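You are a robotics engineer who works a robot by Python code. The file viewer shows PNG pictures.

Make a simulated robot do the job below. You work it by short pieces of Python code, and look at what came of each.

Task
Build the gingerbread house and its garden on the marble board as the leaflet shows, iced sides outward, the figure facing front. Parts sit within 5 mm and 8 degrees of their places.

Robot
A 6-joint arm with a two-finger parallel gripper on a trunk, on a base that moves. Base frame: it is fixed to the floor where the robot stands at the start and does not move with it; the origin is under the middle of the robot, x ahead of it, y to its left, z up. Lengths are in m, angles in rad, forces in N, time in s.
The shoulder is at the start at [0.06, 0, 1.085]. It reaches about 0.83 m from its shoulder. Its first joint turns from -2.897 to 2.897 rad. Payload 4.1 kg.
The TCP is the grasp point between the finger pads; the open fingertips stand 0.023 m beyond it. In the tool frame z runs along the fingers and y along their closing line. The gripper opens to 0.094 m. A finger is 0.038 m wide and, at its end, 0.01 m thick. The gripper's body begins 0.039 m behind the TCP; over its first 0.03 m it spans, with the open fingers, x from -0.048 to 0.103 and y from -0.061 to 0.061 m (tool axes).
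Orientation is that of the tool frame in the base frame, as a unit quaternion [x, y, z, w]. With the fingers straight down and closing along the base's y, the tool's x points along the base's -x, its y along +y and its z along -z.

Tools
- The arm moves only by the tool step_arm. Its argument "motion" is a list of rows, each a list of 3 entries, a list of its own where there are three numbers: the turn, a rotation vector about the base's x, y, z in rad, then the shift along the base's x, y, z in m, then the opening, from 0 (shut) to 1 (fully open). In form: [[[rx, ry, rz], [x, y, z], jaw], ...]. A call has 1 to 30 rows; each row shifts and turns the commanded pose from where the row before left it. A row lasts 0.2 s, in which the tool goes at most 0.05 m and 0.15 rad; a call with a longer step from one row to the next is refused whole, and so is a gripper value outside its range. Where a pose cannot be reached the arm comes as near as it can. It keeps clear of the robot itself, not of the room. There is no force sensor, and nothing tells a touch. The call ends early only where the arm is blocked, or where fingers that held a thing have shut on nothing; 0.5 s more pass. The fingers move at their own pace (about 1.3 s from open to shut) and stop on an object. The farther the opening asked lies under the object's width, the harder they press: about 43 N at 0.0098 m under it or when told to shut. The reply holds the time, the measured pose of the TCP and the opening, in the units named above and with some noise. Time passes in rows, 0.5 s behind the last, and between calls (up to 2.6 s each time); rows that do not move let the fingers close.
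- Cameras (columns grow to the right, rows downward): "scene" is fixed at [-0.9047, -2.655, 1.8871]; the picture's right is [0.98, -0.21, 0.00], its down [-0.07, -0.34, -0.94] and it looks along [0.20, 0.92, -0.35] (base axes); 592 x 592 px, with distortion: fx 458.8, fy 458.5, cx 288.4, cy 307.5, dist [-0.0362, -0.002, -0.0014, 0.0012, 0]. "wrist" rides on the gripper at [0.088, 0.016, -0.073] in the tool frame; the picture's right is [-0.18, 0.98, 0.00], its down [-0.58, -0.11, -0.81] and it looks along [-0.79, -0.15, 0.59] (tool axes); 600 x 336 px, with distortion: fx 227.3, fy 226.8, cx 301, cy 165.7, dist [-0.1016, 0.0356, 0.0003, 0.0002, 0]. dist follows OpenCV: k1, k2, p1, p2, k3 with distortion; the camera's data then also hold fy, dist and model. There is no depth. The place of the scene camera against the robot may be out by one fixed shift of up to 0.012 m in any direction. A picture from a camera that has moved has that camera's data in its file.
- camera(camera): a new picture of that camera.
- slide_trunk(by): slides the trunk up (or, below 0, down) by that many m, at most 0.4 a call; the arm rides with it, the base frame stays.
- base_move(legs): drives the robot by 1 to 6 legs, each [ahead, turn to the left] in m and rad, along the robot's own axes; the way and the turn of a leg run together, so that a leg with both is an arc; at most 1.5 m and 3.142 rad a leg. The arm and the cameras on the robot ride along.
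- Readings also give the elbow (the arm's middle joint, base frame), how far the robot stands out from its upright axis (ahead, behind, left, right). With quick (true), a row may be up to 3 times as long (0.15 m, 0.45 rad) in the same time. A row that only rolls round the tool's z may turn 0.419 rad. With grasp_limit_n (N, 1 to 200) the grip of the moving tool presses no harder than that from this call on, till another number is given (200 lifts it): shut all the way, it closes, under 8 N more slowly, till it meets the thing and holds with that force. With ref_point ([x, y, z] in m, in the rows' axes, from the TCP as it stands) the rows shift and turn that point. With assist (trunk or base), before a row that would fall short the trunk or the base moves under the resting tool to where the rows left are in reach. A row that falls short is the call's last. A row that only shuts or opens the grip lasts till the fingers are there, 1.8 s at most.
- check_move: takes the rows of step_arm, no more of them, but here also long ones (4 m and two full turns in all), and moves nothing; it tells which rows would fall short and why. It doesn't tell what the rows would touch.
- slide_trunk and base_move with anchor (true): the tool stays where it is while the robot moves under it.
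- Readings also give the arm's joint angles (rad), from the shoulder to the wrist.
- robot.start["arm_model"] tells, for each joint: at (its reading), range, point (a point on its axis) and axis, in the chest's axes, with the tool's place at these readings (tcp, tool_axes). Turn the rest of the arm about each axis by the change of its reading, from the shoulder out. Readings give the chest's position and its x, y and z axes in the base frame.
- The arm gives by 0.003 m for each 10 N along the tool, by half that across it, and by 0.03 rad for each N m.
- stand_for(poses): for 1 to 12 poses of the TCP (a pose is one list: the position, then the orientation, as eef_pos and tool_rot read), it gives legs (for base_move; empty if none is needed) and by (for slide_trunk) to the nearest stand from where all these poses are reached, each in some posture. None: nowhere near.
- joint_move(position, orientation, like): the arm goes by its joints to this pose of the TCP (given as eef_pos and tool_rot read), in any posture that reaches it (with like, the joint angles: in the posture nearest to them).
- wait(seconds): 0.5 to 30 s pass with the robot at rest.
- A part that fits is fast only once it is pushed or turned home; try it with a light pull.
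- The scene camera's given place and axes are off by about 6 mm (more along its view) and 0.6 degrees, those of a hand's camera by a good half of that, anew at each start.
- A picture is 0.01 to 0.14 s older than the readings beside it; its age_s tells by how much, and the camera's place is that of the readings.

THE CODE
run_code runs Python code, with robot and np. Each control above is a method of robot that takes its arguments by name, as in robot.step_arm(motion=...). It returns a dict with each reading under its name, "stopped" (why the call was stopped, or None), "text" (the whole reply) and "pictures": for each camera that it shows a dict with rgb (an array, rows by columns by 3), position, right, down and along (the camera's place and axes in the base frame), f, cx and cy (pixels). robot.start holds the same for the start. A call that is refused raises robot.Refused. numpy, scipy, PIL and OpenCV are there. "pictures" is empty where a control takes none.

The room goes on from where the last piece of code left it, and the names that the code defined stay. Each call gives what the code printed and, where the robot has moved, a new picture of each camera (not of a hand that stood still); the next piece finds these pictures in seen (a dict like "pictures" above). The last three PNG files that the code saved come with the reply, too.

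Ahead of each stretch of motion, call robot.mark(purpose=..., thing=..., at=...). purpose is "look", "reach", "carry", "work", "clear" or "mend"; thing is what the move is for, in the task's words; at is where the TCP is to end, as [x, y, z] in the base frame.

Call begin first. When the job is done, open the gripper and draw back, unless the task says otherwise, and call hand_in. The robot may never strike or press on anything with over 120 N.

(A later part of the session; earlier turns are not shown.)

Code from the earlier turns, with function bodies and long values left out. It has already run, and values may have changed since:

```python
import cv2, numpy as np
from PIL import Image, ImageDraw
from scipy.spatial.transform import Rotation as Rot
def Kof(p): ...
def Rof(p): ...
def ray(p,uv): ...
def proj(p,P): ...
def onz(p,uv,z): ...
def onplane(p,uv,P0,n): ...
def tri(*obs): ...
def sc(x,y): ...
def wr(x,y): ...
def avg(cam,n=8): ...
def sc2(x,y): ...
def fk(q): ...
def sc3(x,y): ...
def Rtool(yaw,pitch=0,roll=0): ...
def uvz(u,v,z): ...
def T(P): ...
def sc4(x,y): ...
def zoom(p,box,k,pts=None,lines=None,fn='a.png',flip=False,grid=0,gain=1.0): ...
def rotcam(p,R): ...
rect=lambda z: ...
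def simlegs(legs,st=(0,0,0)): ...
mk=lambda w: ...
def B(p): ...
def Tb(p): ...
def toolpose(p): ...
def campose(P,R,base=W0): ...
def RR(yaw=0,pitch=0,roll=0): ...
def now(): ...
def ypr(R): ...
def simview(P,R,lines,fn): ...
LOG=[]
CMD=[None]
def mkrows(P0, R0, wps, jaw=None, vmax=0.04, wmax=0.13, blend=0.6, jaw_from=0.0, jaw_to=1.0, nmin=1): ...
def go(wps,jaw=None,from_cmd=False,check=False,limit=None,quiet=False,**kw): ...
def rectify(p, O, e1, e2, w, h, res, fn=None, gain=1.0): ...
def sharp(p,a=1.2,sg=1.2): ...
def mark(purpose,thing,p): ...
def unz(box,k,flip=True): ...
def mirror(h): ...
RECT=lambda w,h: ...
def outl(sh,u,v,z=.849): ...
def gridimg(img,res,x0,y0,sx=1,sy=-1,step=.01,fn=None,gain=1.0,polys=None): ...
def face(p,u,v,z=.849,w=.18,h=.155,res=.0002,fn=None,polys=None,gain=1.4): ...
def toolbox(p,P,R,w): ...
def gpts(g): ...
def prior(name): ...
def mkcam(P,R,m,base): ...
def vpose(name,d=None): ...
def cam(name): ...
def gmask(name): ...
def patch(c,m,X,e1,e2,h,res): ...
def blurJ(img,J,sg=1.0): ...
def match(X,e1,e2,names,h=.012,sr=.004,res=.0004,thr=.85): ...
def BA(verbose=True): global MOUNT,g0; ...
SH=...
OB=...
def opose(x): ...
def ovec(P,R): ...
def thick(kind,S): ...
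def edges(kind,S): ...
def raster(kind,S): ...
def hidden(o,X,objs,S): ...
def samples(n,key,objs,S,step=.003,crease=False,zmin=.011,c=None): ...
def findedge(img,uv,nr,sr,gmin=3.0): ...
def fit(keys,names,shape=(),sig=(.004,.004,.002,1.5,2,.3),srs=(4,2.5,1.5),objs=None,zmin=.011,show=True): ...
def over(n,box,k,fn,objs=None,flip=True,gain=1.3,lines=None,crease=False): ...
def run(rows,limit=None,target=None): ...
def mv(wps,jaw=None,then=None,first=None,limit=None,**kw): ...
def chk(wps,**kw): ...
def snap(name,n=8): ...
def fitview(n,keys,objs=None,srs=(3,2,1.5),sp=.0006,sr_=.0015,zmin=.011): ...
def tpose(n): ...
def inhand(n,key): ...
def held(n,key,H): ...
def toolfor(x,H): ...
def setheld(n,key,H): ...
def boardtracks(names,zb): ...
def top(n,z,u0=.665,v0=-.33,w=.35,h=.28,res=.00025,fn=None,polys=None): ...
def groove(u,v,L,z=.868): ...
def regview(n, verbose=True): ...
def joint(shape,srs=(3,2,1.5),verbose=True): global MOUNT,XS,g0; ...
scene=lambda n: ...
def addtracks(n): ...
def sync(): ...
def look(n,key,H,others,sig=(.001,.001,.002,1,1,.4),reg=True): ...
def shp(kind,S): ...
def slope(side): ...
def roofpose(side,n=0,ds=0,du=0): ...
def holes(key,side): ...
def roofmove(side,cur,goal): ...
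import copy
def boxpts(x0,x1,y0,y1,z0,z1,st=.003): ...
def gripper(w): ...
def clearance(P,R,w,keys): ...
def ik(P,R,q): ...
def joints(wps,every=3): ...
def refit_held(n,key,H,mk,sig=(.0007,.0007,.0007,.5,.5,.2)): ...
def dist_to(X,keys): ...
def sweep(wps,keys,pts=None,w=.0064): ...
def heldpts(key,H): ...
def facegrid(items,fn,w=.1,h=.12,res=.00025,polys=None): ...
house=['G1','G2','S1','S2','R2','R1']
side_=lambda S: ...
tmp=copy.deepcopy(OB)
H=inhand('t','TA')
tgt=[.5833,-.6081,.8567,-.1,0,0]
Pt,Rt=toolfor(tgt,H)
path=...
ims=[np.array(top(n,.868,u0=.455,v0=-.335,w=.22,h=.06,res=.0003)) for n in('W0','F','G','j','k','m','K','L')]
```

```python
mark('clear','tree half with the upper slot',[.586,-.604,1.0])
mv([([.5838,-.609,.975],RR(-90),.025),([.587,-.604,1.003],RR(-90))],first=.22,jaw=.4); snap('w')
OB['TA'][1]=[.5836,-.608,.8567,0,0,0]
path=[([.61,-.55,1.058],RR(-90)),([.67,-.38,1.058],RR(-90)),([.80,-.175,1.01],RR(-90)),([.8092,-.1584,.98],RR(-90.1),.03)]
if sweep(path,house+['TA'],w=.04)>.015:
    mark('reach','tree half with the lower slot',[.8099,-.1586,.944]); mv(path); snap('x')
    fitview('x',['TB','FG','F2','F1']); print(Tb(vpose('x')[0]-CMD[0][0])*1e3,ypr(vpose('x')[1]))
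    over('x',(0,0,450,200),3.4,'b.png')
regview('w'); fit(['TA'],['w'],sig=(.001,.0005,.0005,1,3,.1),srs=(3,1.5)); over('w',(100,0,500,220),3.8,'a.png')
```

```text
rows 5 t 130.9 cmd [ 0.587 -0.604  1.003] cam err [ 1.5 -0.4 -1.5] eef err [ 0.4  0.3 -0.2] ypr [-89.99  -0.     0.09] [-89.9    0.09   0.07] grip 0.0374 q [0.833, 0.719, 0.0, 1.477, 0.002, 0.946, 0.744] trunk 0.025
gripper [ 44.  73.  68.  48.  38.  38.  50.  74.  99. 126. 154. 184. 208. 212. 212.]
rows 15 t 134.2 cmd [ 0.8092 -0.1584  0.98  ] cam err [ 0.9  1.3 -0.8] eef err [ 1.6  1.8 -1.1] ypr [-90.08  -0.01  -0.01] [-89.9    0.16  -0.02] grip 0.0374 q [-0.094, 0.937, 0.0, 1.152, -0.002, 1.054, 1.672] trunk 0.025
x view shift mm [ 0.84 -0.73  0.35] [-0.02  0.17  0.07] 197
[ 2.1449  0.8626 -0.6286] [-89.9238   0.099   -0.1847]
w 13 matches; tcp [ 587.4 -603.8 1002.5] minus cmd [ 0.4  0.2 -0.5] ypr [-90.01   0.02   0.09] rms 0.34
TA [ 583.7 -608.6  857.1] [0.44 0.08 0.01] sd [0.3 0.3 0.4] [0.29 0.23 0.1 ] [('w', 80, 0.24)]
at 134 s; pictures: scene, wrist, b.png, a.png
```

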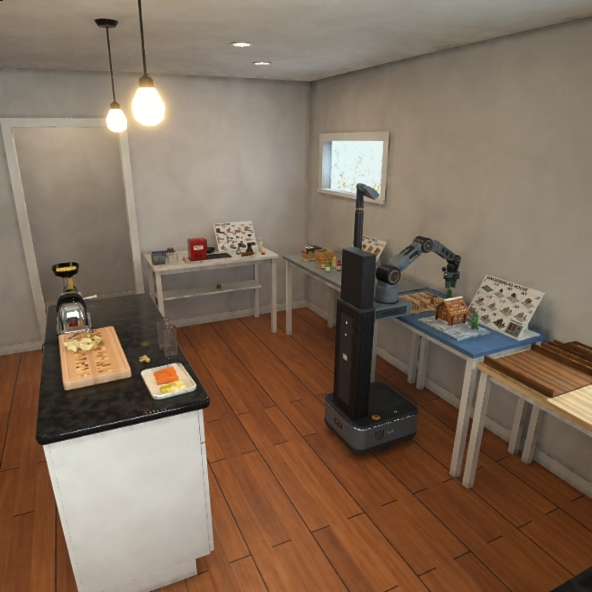

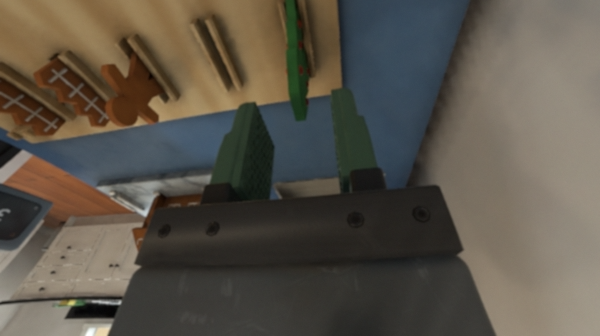

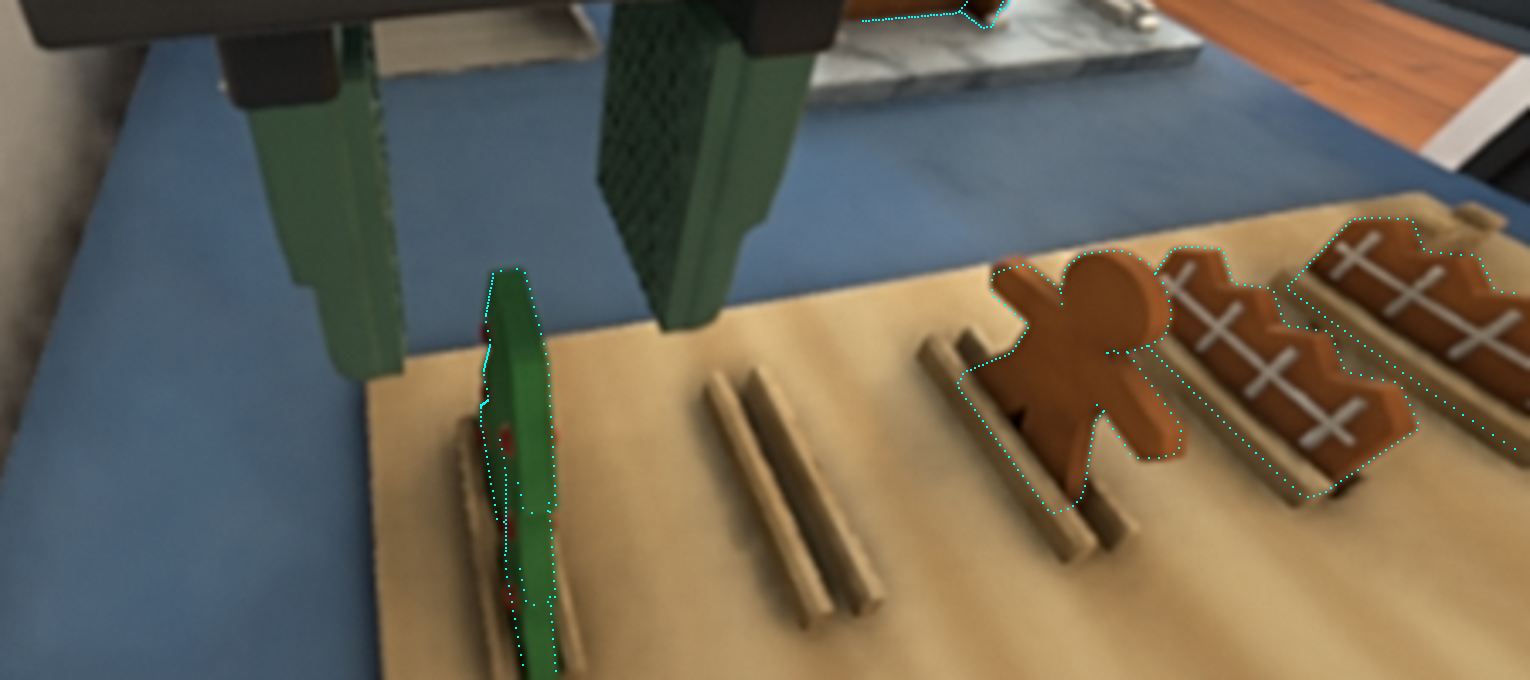

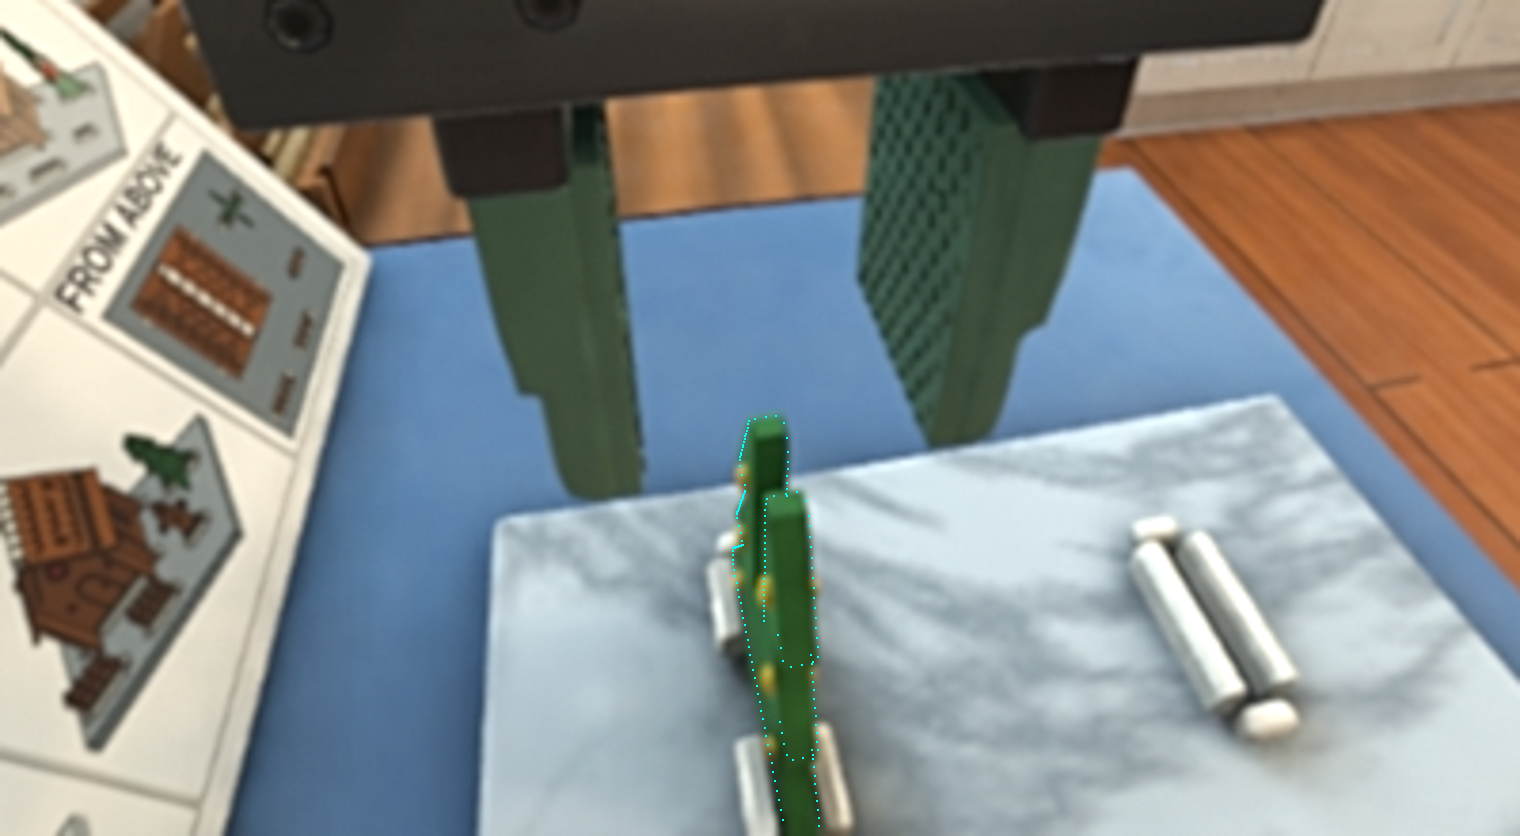

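```python
mark('reach','tree half with the lower slot',[.8099,-.1841,.9273])
mv([([.8085,-.18,.952],RR(-90.1)),([.8083,-.1847,.9278],RR(-90.1))],jaw=.22,then=0,vmax=.02); snap('y')
fitview('y',['FG','F2','F1']); OB['TB'][1][3]=-.1; fit(['TB'],['y'],sig=(.001,.0004,.0004,1,1,.1),srs=(2,1.2))
H=inhand('y','TB'); print(H[0],H[1].as_euler('ZYX',degrees=True),tpose('y')[0])
over('y',(0,0,450,200),3.4,'b.png')
tgt=[.5837,-.6083,.8567,90,0,0]; Pt,Rt=toolfor(tgt,H); print(Pt,ypr(Rt)); print(clearance(Pt,Rt,.0064,house+['TA']),clearance(Pt,Rt,.02,house+['TA']))
path=[([.8083,-.1847,.958],RR(-90),.025),([.79,-.205,1.015],RR(-86)),([.705,-.36,1.075],RR(-58)),([.675,-.50,1.095],RR(-28)),([.617,-.60,1.075],RR(-2)),([Pt[0],Pt[1],1.042],RR(0),.02)]
if .005<LOG[-1][0]['grip_width']<.008 and sweep(path,house+['TA','ST'],heldpts('TB',H))>.011:
    mark('carry','tree half with the lower slot',Pt); mv(path)
    e=look('z','TB',H,['TA','R2','G2','S2'],sig=(.001,.0004,.0004,1,1,.1))
    over('z',(200,0,600,220),3.8,'a.png')
```

```text
rows 6 t 136.7 cmd [ 0.8083 -0.1847  0.9278] cam err [ 0.1 -0.3 -0.7] eef err [ 0.2  0.4 -1.7] ypr [-89.99  -0.13  -0.16] [-89.9    0.07  -0.09] grip 0.0065 q [-0.049, 1.018, 0.0, 1.169, 0.002, 0.956, 1.623] trunk 0.025
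y view shift mm [ 0.38 -0.25 -0.46] [-0.01 -0.03  0.01] 58
TB [ 809.2 -158.6  849.3] [-0.02  0.23 -0.17] sd [0.3 0.4 0.4] [0.99 0.51 0.1 ] [('y', 12, 0.16)]
[0.0262 0.0005 0.0768] [ 90.08    -0.1375 179.8085] [ 0.8088 -0.1849  0.9261]
[ 0.6102 -0.6089  0.9334] [ 0.08   -0.1913  0.1377]
{'finger+': (0.0042, 'TA'), 'finger-': (0.0041, 'TA'), 'body': (0.022, 'TA'), 'camera': (0.0507, 'TA')} {'finger+': (0.0043, 'TA'), 'finger-': (0.0041, 'TA'), 'body': (0.022, 'TA'), 'camera': (0.0507, 'TA')}
gripper [190. 199. 196. 189. 167. 145. 126. 105.  87.  70.  69.  77.  86. 103. 109.  97.  78.  69.]
part [195. 202. 197. 179. 162. 136. 112.  89.  67.  42.  14.  17.  41.  64.  56.  42.  24.  16.] lowest [ 863.  891.  925.  946.  959.  972.  984.  996. 1003. 1007. 1012. 1016. 1013. 1008. 1002.  992.  974.  965.]
rows 18 t 140.9 cmd [ 0.6102 -0.6089  1.042 ] cam err [-0.3 -1.5 -2.6] eef err [ 0.  -1.8 -1.8] ypr [-0.1  -0.28  0.18] [ 0.   -0.32  0.27] grip 0.0065 q [0.81, 0.726, 0.0, 1.335, 0.0, 1.087, -0.803] trunk 0.025
z 17 matches; tcp [ 610.7 -609.8 1040.6] minus cmd [ 0.6 -0.9 -1.4] ypr [-0.04 -0.23  0.28] rms 0.28
z view shift mm [ 0.55 -0.04  0.24] [ 0.07  0.01 -0.12] 116
TB [ 584.  -609.7  963.5] [90.66 -0.48  0.12] sd [0.7 0.2 0.4] [0.56 0.22 0.1 ] [('z', 25, 0.15)]
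   tcp [ 610.6 -610.6 1040.1] -cmd [ 0.5 -1.7 -1.9] ypr [-0.17 -0.31  0.29] slip mm [-0.  -0.  -0.1] [-0.33  0.01 -0.91]
at 141 s; pictures: scene, wrist, b.png, a.png
```

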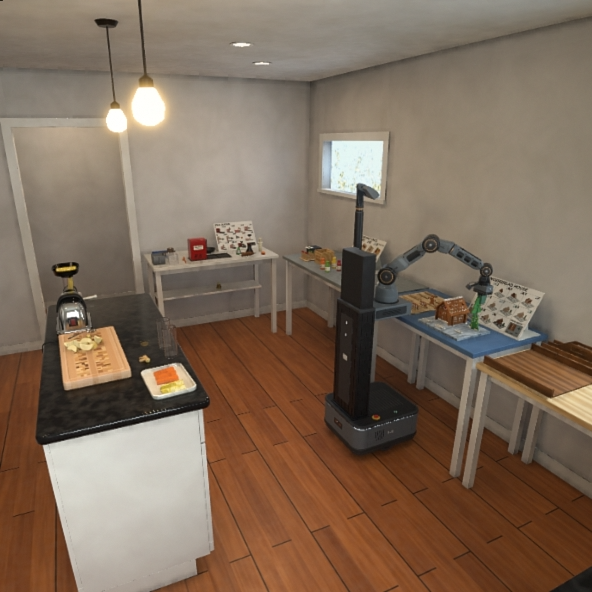

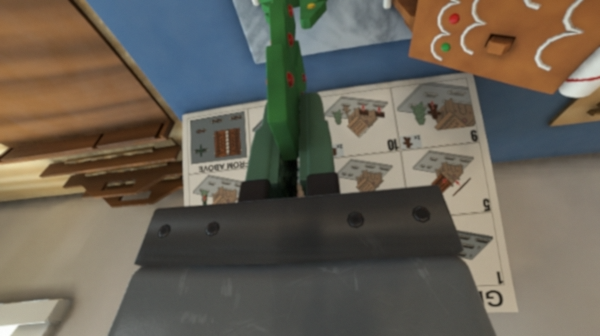

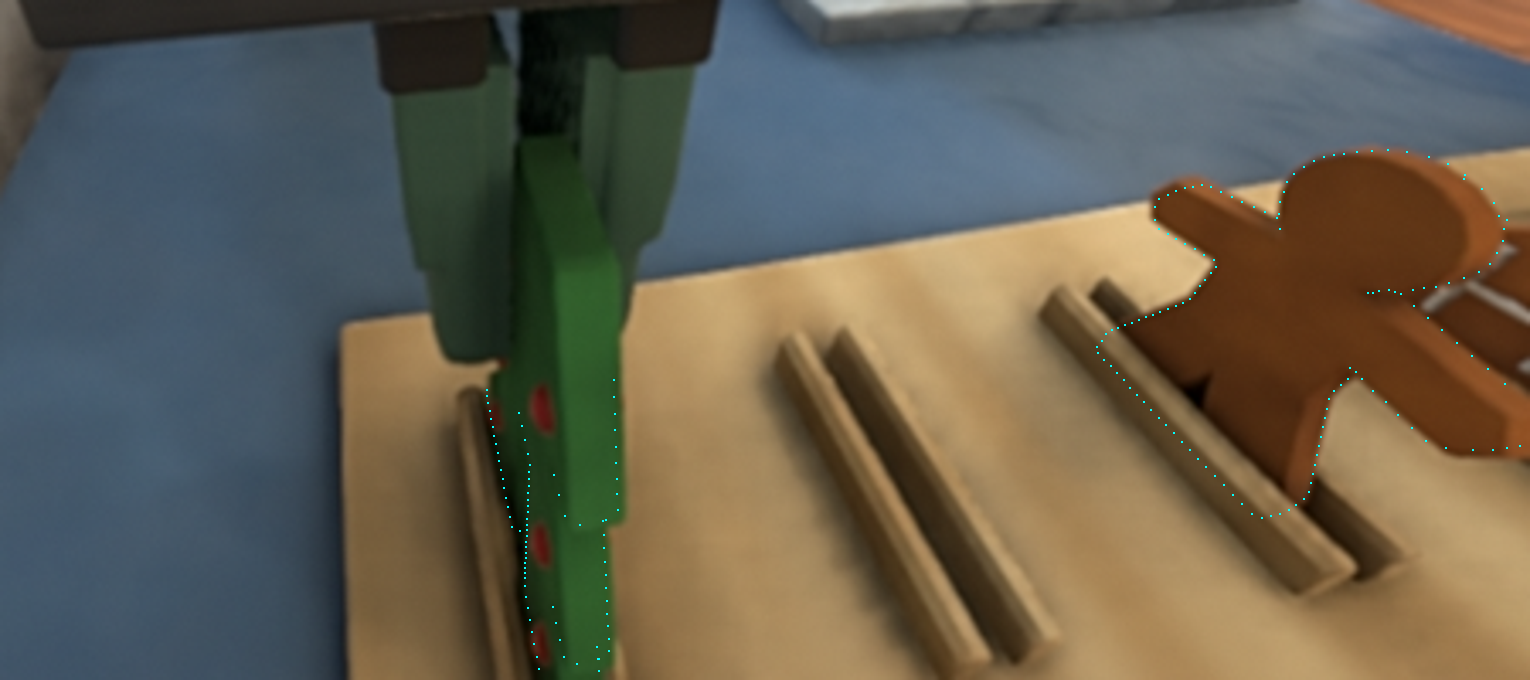

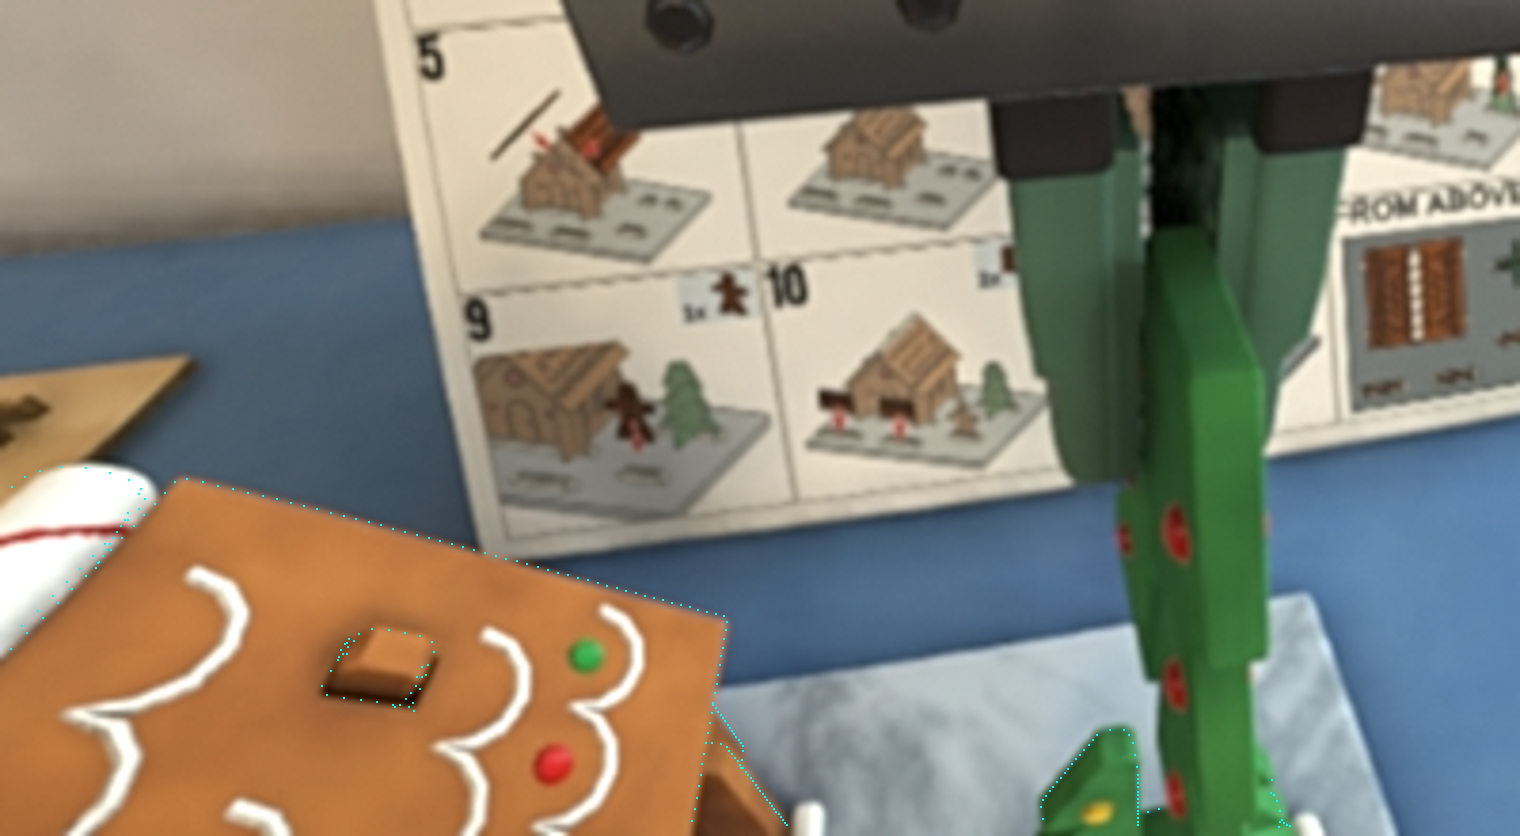

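```python
SH['th_treeA']=SH['th_treeB']=.0063
H=(np.array([.0262,.0001,.0767]),Rot.from_euler('ZYX',[90,0,179.9],degrees=True))
Rw=RR(0,.1,-.15)
mv([([.6097,-.6077,.987],Rw,.014)])
e=look('aa','TB',H,['TA'],sig=(.0005,.0005,.0004,.5,.5,.1))
over('aa',(170,0,420,170),6,'a.png')
```

```text
rows 5 t 142.3 cmd [ 0.6097 -0.6077  0.987 ] cam err [ 0.6 -0.3  0.2] eef err [ 1.4  0.  -1.7] ypr [-0.16  0.2   0.1 ] [-0.11  0.13  0.1 ] grip 0.0065 q [0.808, 0.799, 0.0, 1.384, 0.005, 0.958, -0.803] trunk 0.025
aa 13 matches; tcp [ 610.4 -607.7  986.2] minus cmd [ 0.7 -0.  -0.8] ypr [-0.12  0.17  0.1 ] rms 0.36
aa view shift mm [-0.72 -0.44 -0.71] [-0.01  0.01  0.01] 45
TB [ 583.5 -608.   908.5] [90.14  0.02 -0.27] sd [0.3 0.2 0.4] [0.42 0.22 0.1 ] [('aa', 30, 0.4)]
   tcp [ 610.  -608.3  985.4] -cmd [ 0.3 -0.6 -1.6] ypr [-0.12  0.15  0.09] slip mm [ 0.6 -0.   0.1] [ 0.11 -0.03 -0.27]
at 142 s; pictures: scene, wrist, a.png
```

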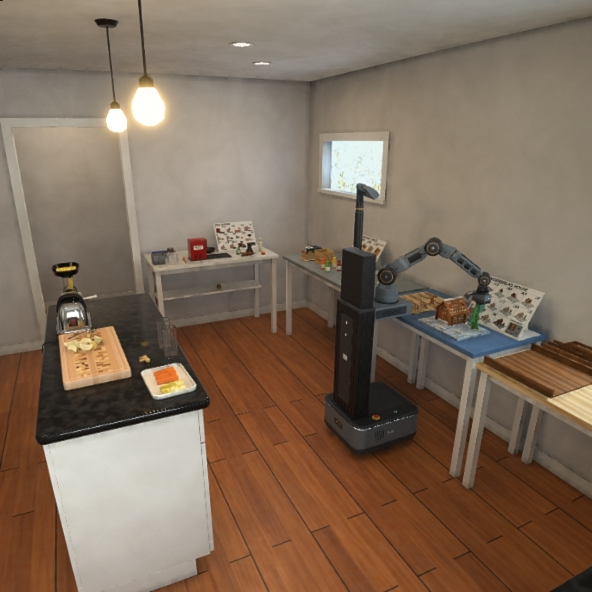

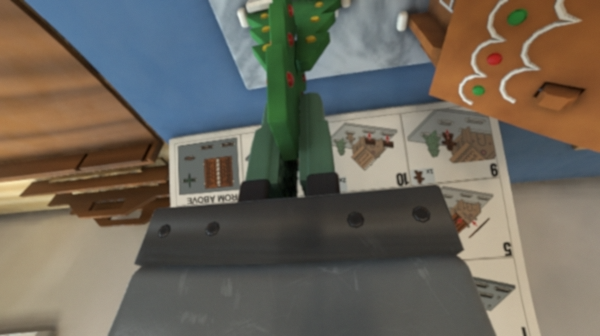

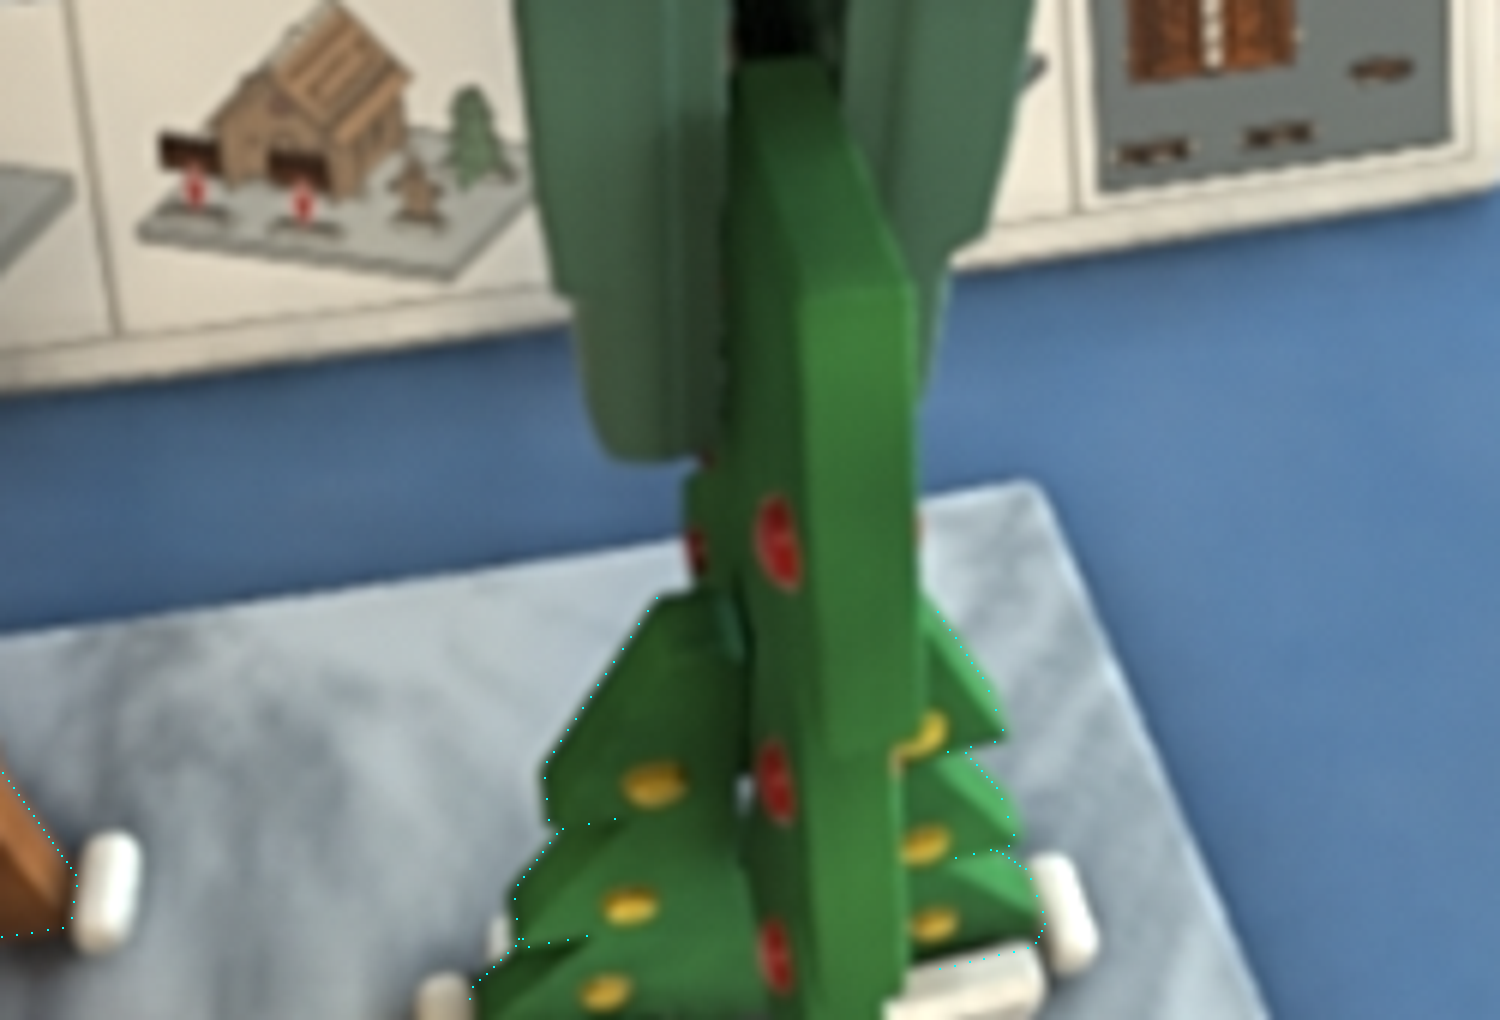

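```python
mv([([.6096,-.6081,.971],Rw,.007)])
e=look('ab','TB',H,[],sig=(.0005,.0005,.001,.5,.5,.5))
over('ab',(170,0,420,170),6,'a.png')
if e[2]<.0003:
    mv([([.6096,-.6081,.9332],Rw,.009)]); e=look('ac','TB',H,[],sig=(.0005,.0005,.001,.5,.5,.5))
    over('ac',(170,0,420,170),6,'b.png')
```

```text
rows 4 t 143.6 cmd [ 0.6096 -0.6081  0.971 ] cam err [ 0.4  0.3 -0.5] eef err [ 1.   0.6 -1.4] ypr [-0.09  0.22  0.01] [-0.11  0.13  0.1 ] grip 0.0065 q [0.808, 0.827, 0.0, 1.386, 0.005, 0.927, -0.803] trunk 0.025
ab 11 matches; tcp [ 610.5 -608.1  970.3] minus cmd [ 0.9  0.  -0.7] ypr [-0.11  0.21  0.06] rms 0.37
TB [ 584.6 -607.9  894. ] [90.23 -0.27 -0.33] sd [0.4 0.2 0.9] [0.42 0.26 0.43] [('ab', 26, 0.36)]
   tcp [ 610.5 -608.1  970.3] -cmd [ 0.9  0.  -0.7] ypr [-0.11  0.21  0.06] slip mm [ 0.  -0.1 -0.5] [-0.21 -0.02 -0.34]
rows 6 t 144.9 cmd [ 0.6096 -0.6081  0.9332] cam err [1.4 0.9 0.6] eef err [ 0.4 -0.6  1.6] ypr [-0.06  0.21  0.09] [-0.11  0.11 -0.01] grip 0.0065 q [0.808, 0.894, 0.0, 1.384, 0.005, 0.862, -0.803] trunk 0.025
ac 5 matches; tcp [ 610.5 -608.7  934.7] minus cmd [ 0.9 -0.6  1.5] ypr [-0.08  0.2   0.04] rms 0.46
TB [ 584.4 -608.9  857.7] [90.02 -0.09 -0.36] sd [0.4 0.2 0.9] [0.41 0.25 0.43] [('ac', 22, 0.22)]
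   tcp [ 610.5 -608.7  934.7] -cmd [ 0.9 -0.6  1.5] ypr [-0.08  0.2   0.04] slip mm [ 0.2 -0.4  0.1] [-0.04 -0.06 -0.1 ]
at 145 s; pictures: scene, wrist, a.png, b.png
```

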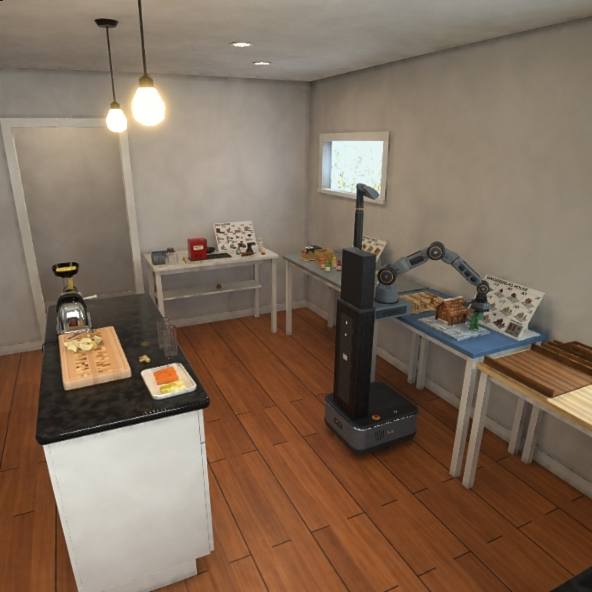

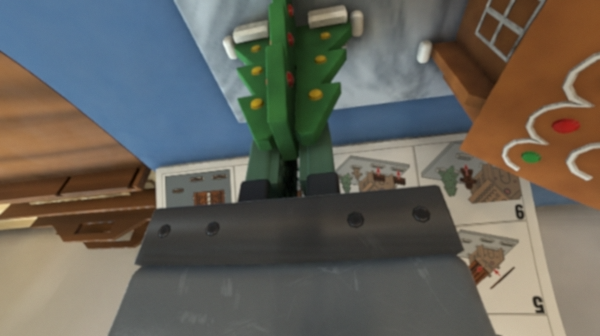

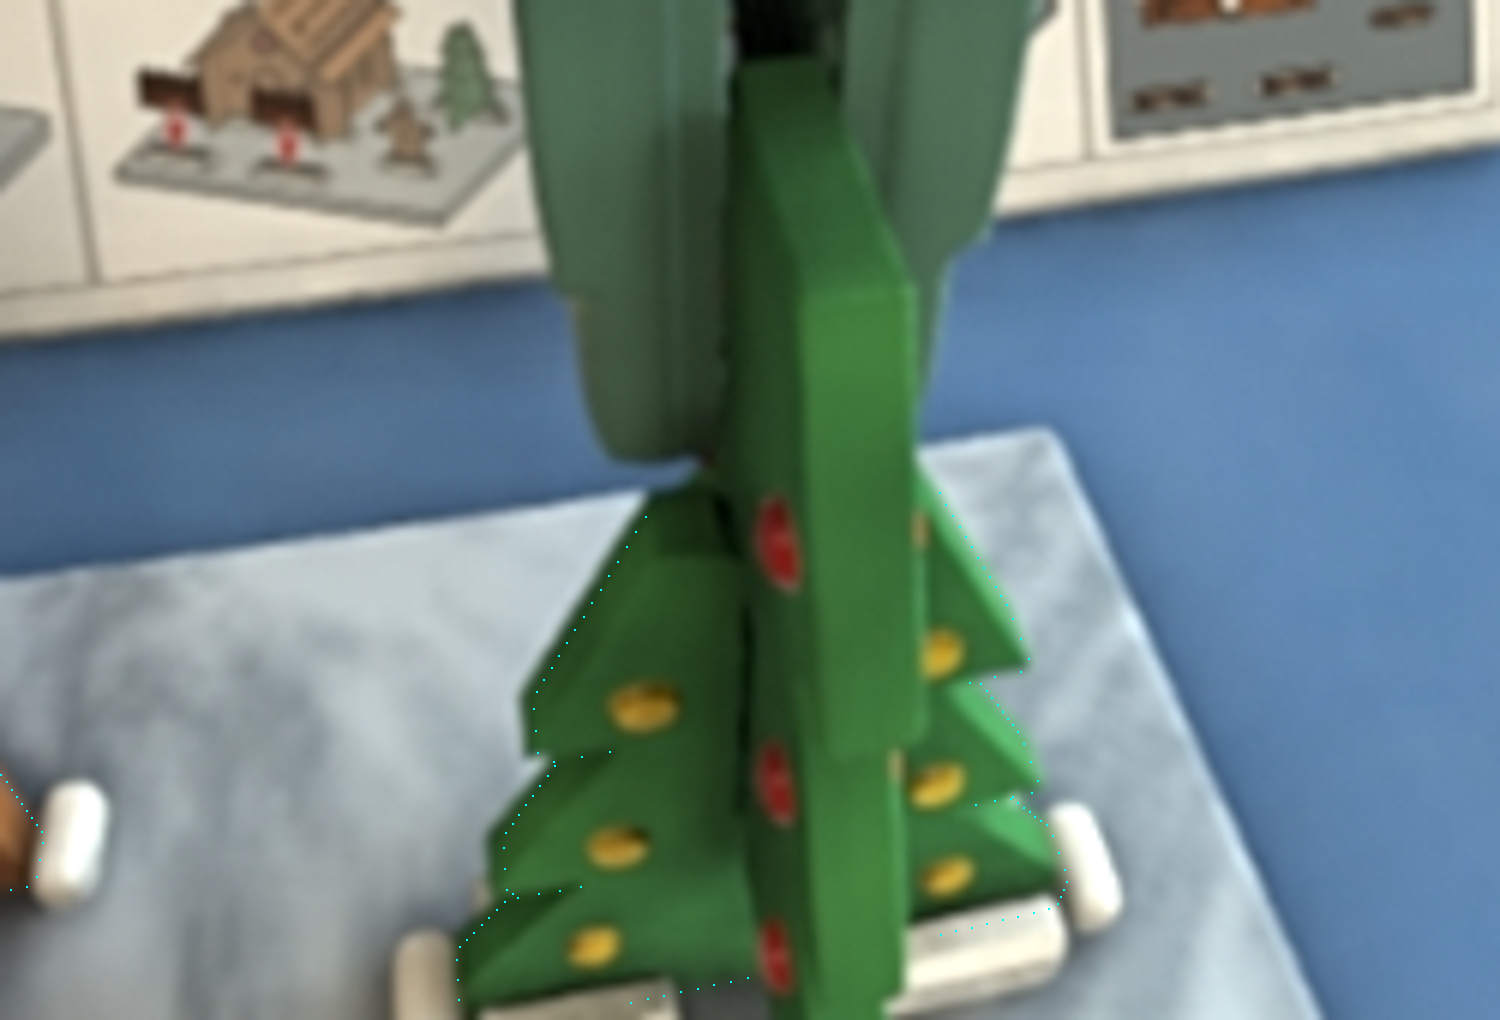

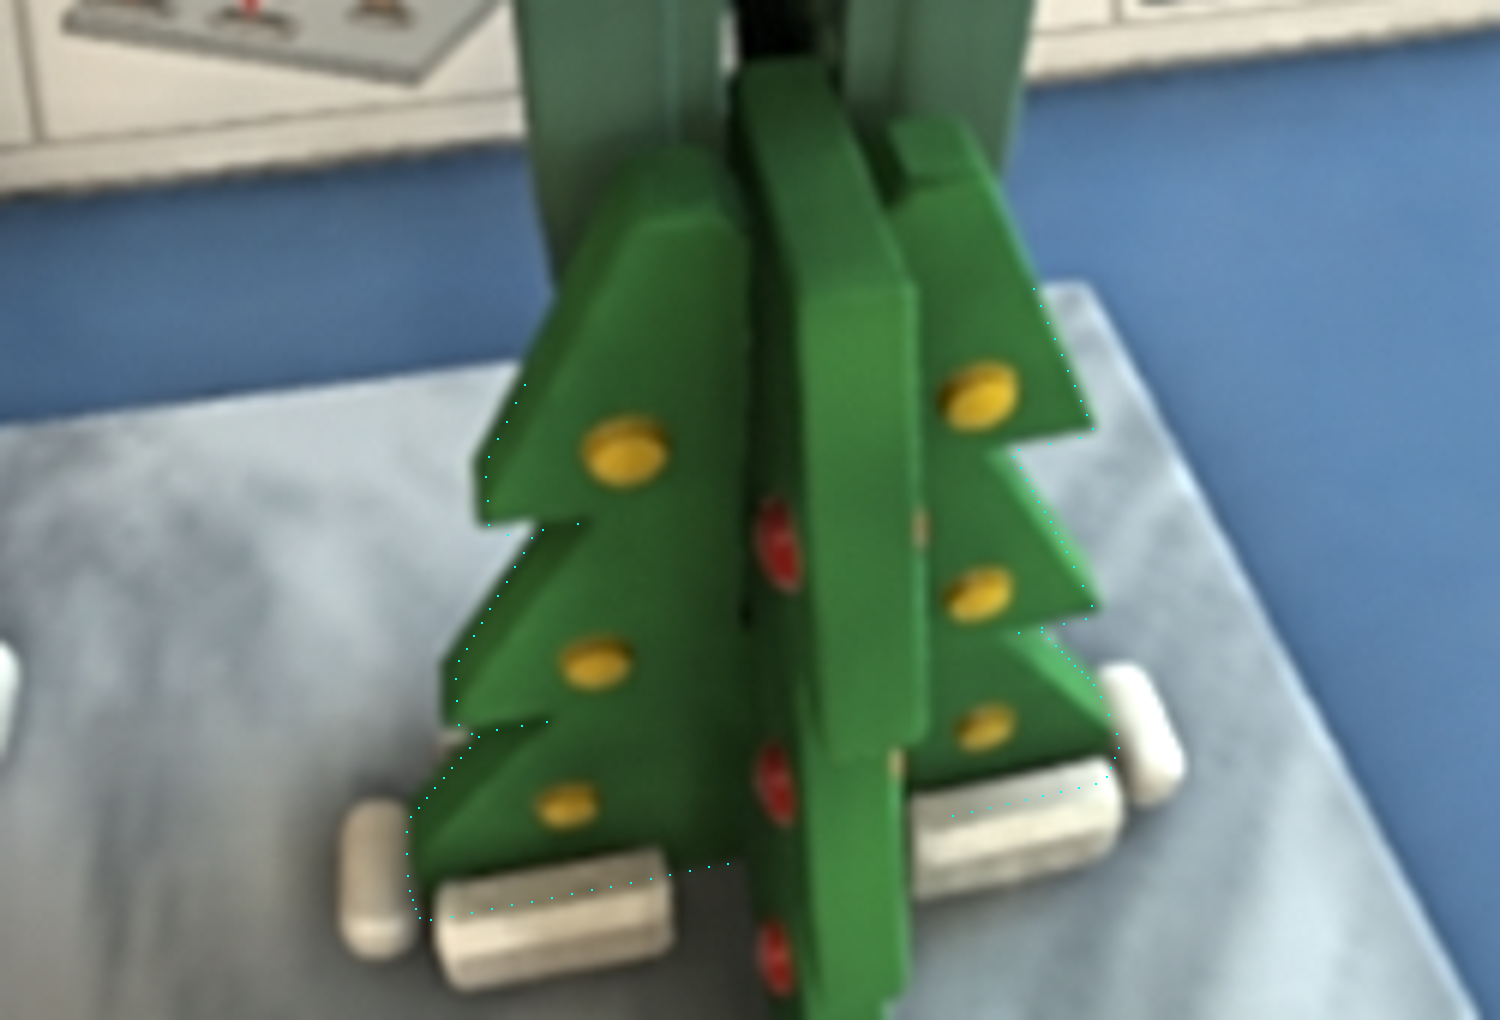

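```python
mark('clear','tree half with the lower slot',[.614,-.602,1.005])
mv([([.611,-.6081,.98],RR(0),.022),([.614,-.602,1.005],RR(3))],first=.22,jaw=.4); snap('ad')
OB['TB'][1]=[.584,-.6084,.857,90,0,0]; built=house+['ST','TA','TB']
path=[([.628,-.55,1.058],RR(16)),([.652,-.38,1.058],RR(50)),([.661,-.18,1.0],RR(88)),([.6612,-.1582,.962],RR(90),.03)]
if sweep(path,built,w=.04)>.015:
    mark('reach','gingerbread figure',[.6615,-.1582,.921]); mv(path); snap('ae')
    fitview('ae',['FG','F2','F1']); print(Tb(vpose('ae')[0]-CMD[0][0])*1e3,ypr(vpose('ae')[1]))
    over('ae',(200,0,600,200),3.8,'b.png')
regview('ad'); fit(['TA','TB'],['ad'],sig=(.001,.001,.0005,1,2,.2),srs=(3,1.5)); over('ad',(200,0,600,200),3.8,'a.png')
```

```text
rows 5 t 146.8 cmd [ 0.614 -0.602  1.005] cam err [ 0.4  1.  -0.5] eef err [ 0.1  1.  -1. ] ypr [ 2.89 -0.23  0.04] [ 3.   -0.21  0.14] grip 0.0375 q [0.792, 0.768, 0.0, 1.381, -0.002, 0.997, -0.836] trunk 0.025
gripper [ 45.  70.  60.  35.  28.  32.  40.  62.  82.  92. 107. 124. 139. 135. 132.]
rows 15 t 150.3 cmd [ 0.6612 -0.1582  0.962 ] cam err [ 0.9 -0.2 -1.6] eef err [-1.6  0.4 -2.7] ypr [90.07 -0.14  0.11] [90.1  -0.09 -0.07] grip 0.0375 q [-0.129, 0.567, 0.0, 1.906, -0.002, 0.67, -1.436] trunk 0.025
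ae view shift mm [ 0.67 -0.09  1.15] [-0.01  0.05  0.03] 111
[ 0.1636  0.0458 -1.0904] [90.1131 -0.1226  0.0681]
ad 13 matches; tcp [ 614.5 -601.6 1004.2] minus cmd [ 0.5  0.4 -0.8] ypr [ 2.95 -0.19  0.04] rms 0.4
TA [ 584.  -608.6  857.2] [-0.35  0.27  0.01] sd [0.5 0.2 0.5] [0.47 0.37 0.17] [('ad', 62, 0.35)]
TB [ 584.3 -608.6  857.1] [90.97  0.02  0.04] sd [0.4 0.5 0.5] [0.58 0.34 0.19] [('ad', 33, 0.29)]
at 150 s; pictures: scene, wrist, b.png, a.png
```

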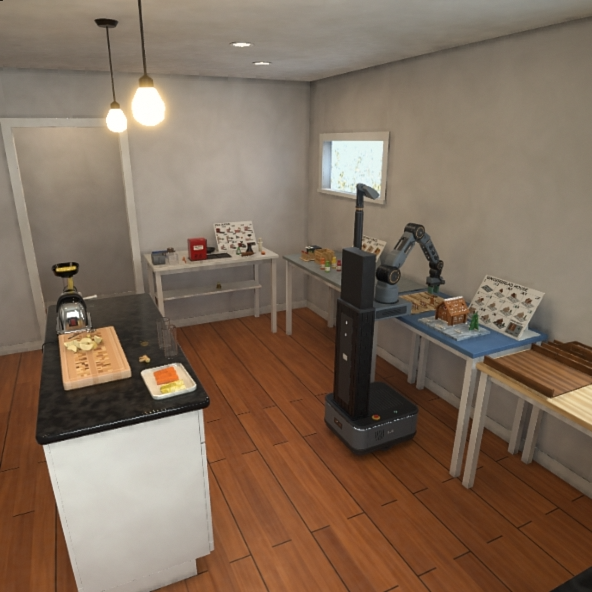

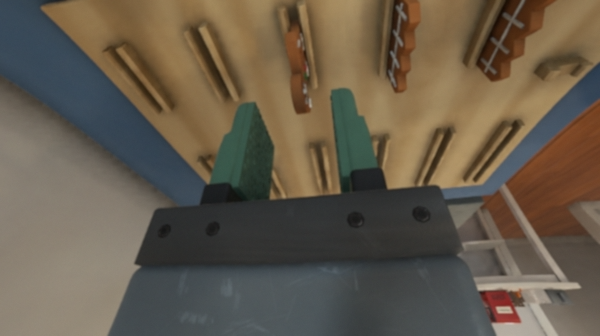

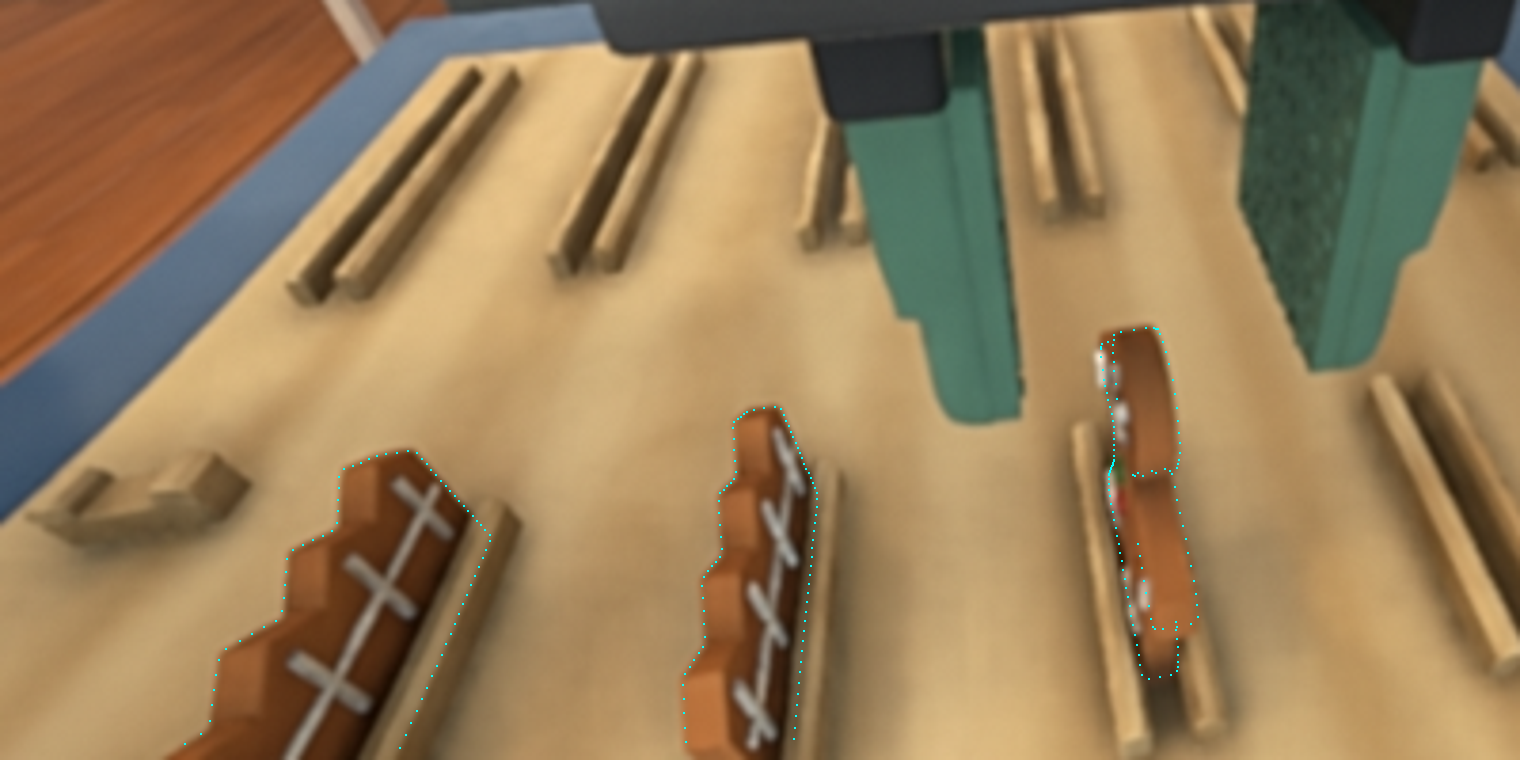

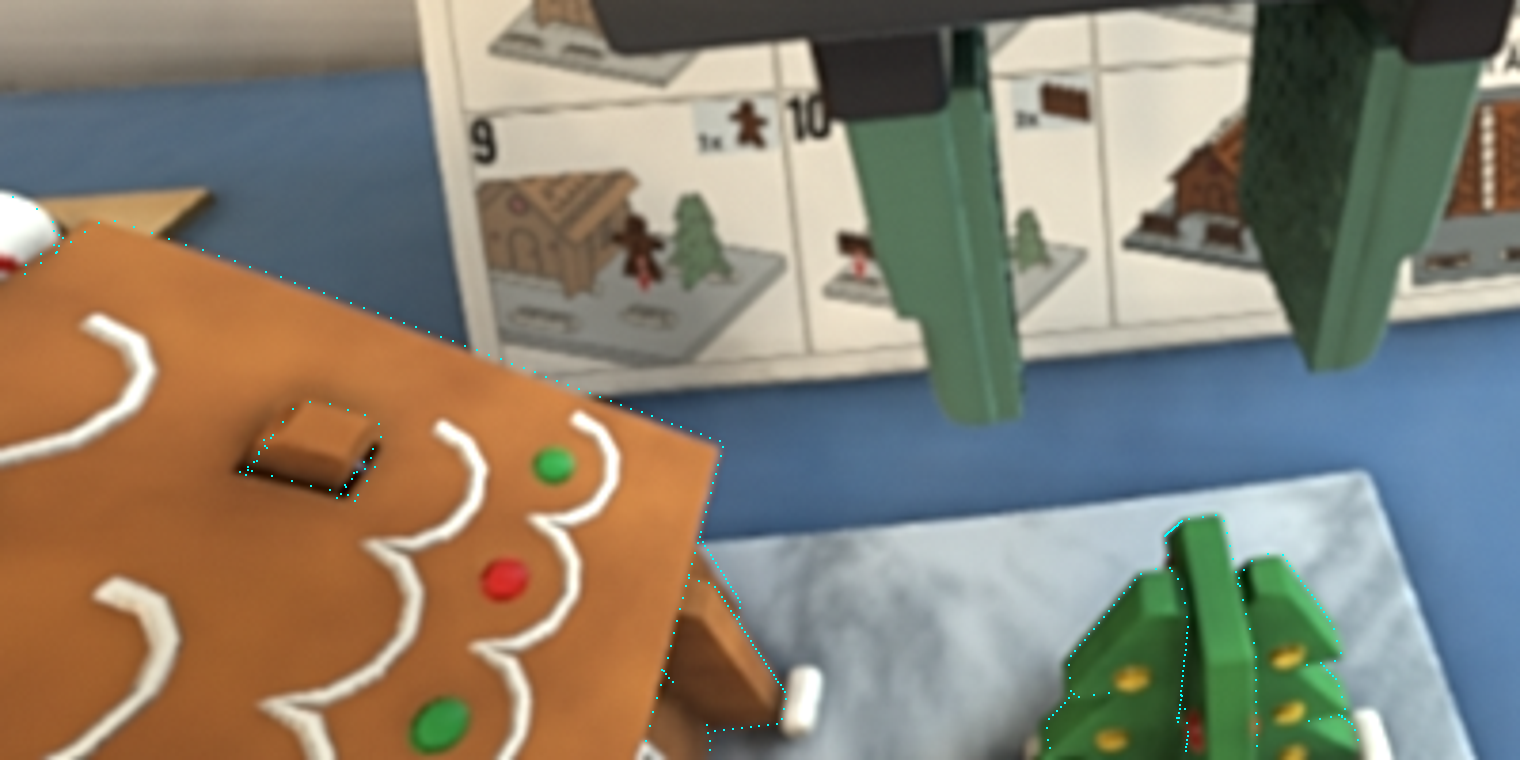

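```python
mv([([.6616,-.1582,.9215],RR(89.9,.1))],jaw=.22,then=0,vmax=.02); snap('af')
fitview('af',['F2','F1']); fit(['FG'],['af'],sig=(.001,.0004,.0004,.5,.5,.1),srs=(2,1.2))
H=inhand('af','FG'); print(H[0],H[1].as_euler('ZYX',degrees=True),tpose('af')[0])
H=(H[0]*[1,0,1],Rot.from_euler('ZYX',[-90,0,180],degrees=True))
tgt=[.4687,-.6027,.8569,-.1,0,0]; Pt,Rt=toolfor(tgt,H); print(Pt,ypr(Rt),clearance(Pt,Rt,.02,built))
path=[([.6616,-.1582,.952],RR(90),.025),([.625,-.185,1.005],RR(90)),([.478,-.35,1.045],RR(90)),([.452,-.48,1.035],RR(90)),([.466,-.595,.995],RR(90)),([Pt[0]+.0005,Pt[1],.959],RR(89.9),.025)]
joints(path,4)
if .005<LOG[-1][0]['grip_width']<.009 and sweep(path,built,heldpts('FG',H))>.015:
    mark('carry','gingerbread figure',Pt); mv(path)
    e=look('ag','FG',H,['G1','S2','R2','TA','TB'],sig=(.001,.0004,.0004,.5,.5,.1))
    over('ag',(0,0,450,240),3.4,'a.png',lines=groove(.4687,-.6027,.042))
    top('ag',.868,u0=.51,v0=-.55,w=.12,h=.08,res=.00012,fn='b.png')
```

```text
rows 5 t 152.5 cmd [ 0.6616 -0.1582  0.9215] cam err [ 0.7  0.9 -1.6] eef err [-0.2  1.3 -2.4] ypr [90.1  -0.12  0.04] [90.1  -0.07  0.09] grip 0.0067 q [-0.129, 0.665, 0.0, 1.895, -0.003, 0.585, -1.435] trunk 0.025
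af view shift mm [-0.45  0.04  0.41] [-0.    0.02  0.02] 58
FG [ 660.9 -158.2  849.3] [0.21 0.41 0.01] sd [0.4 0.4 0.4] [0.49 0.42 0.1 ] [('af', 7, 0.4)]
[0.0011 0.0004 0.0706] [ -90.0888   -0.321  -179.8892] [ 0.6614 -0.157   0.9199]
[ 0.4687 -0.6016  0.9275] [89.9 -0.   0. ] {'finger+': (0.0675, 'R2'), 'finger-': (0.0632, 'R2'), 'body': (0.0518, 'R2'), 'camera': (0.1111, 'TB')}
[[-0.13  0.66  0.    1.9  -0.    0.58 -1.44]
 [-0.04  0.34  0.    2.09  0.    0.71 -1.52]
 [ 0.33  0.05 -0.    2.38  0.    0.71 -1.89]
 [ 0.8   0.12 -0.    2.29  0.    0.73 -2.37]
 [ 1.01  0.51  0.    1.88  0.    0.76 -2.58]]
max step [0.13 0.11 0.   0.12 0.   0.05 0.13] min [-0.13 -0.   -0.    1.83 -0.    0.58 -2.58] max [ 1.02  0.66  0.    2.42  0.    0.76 -1.44]
gripper [118. 129. 136. 132. 118. 103.  88.  83.  64.  47.  18.  19.  29.  42.  57.  67.  64.  64.]
part [134. 132. 128. 130. 121.  94.  70.  52.  36.  14.  16.  22.  27.  24.  29.  53.  55.  56.] lowest [863. 888. 917. 937. 944. 951. 958. 965. 971. 973. 970. 967. 961. 949. 937. 922. 900. 888.]
at 153 s; pictures: scene, wrist
```

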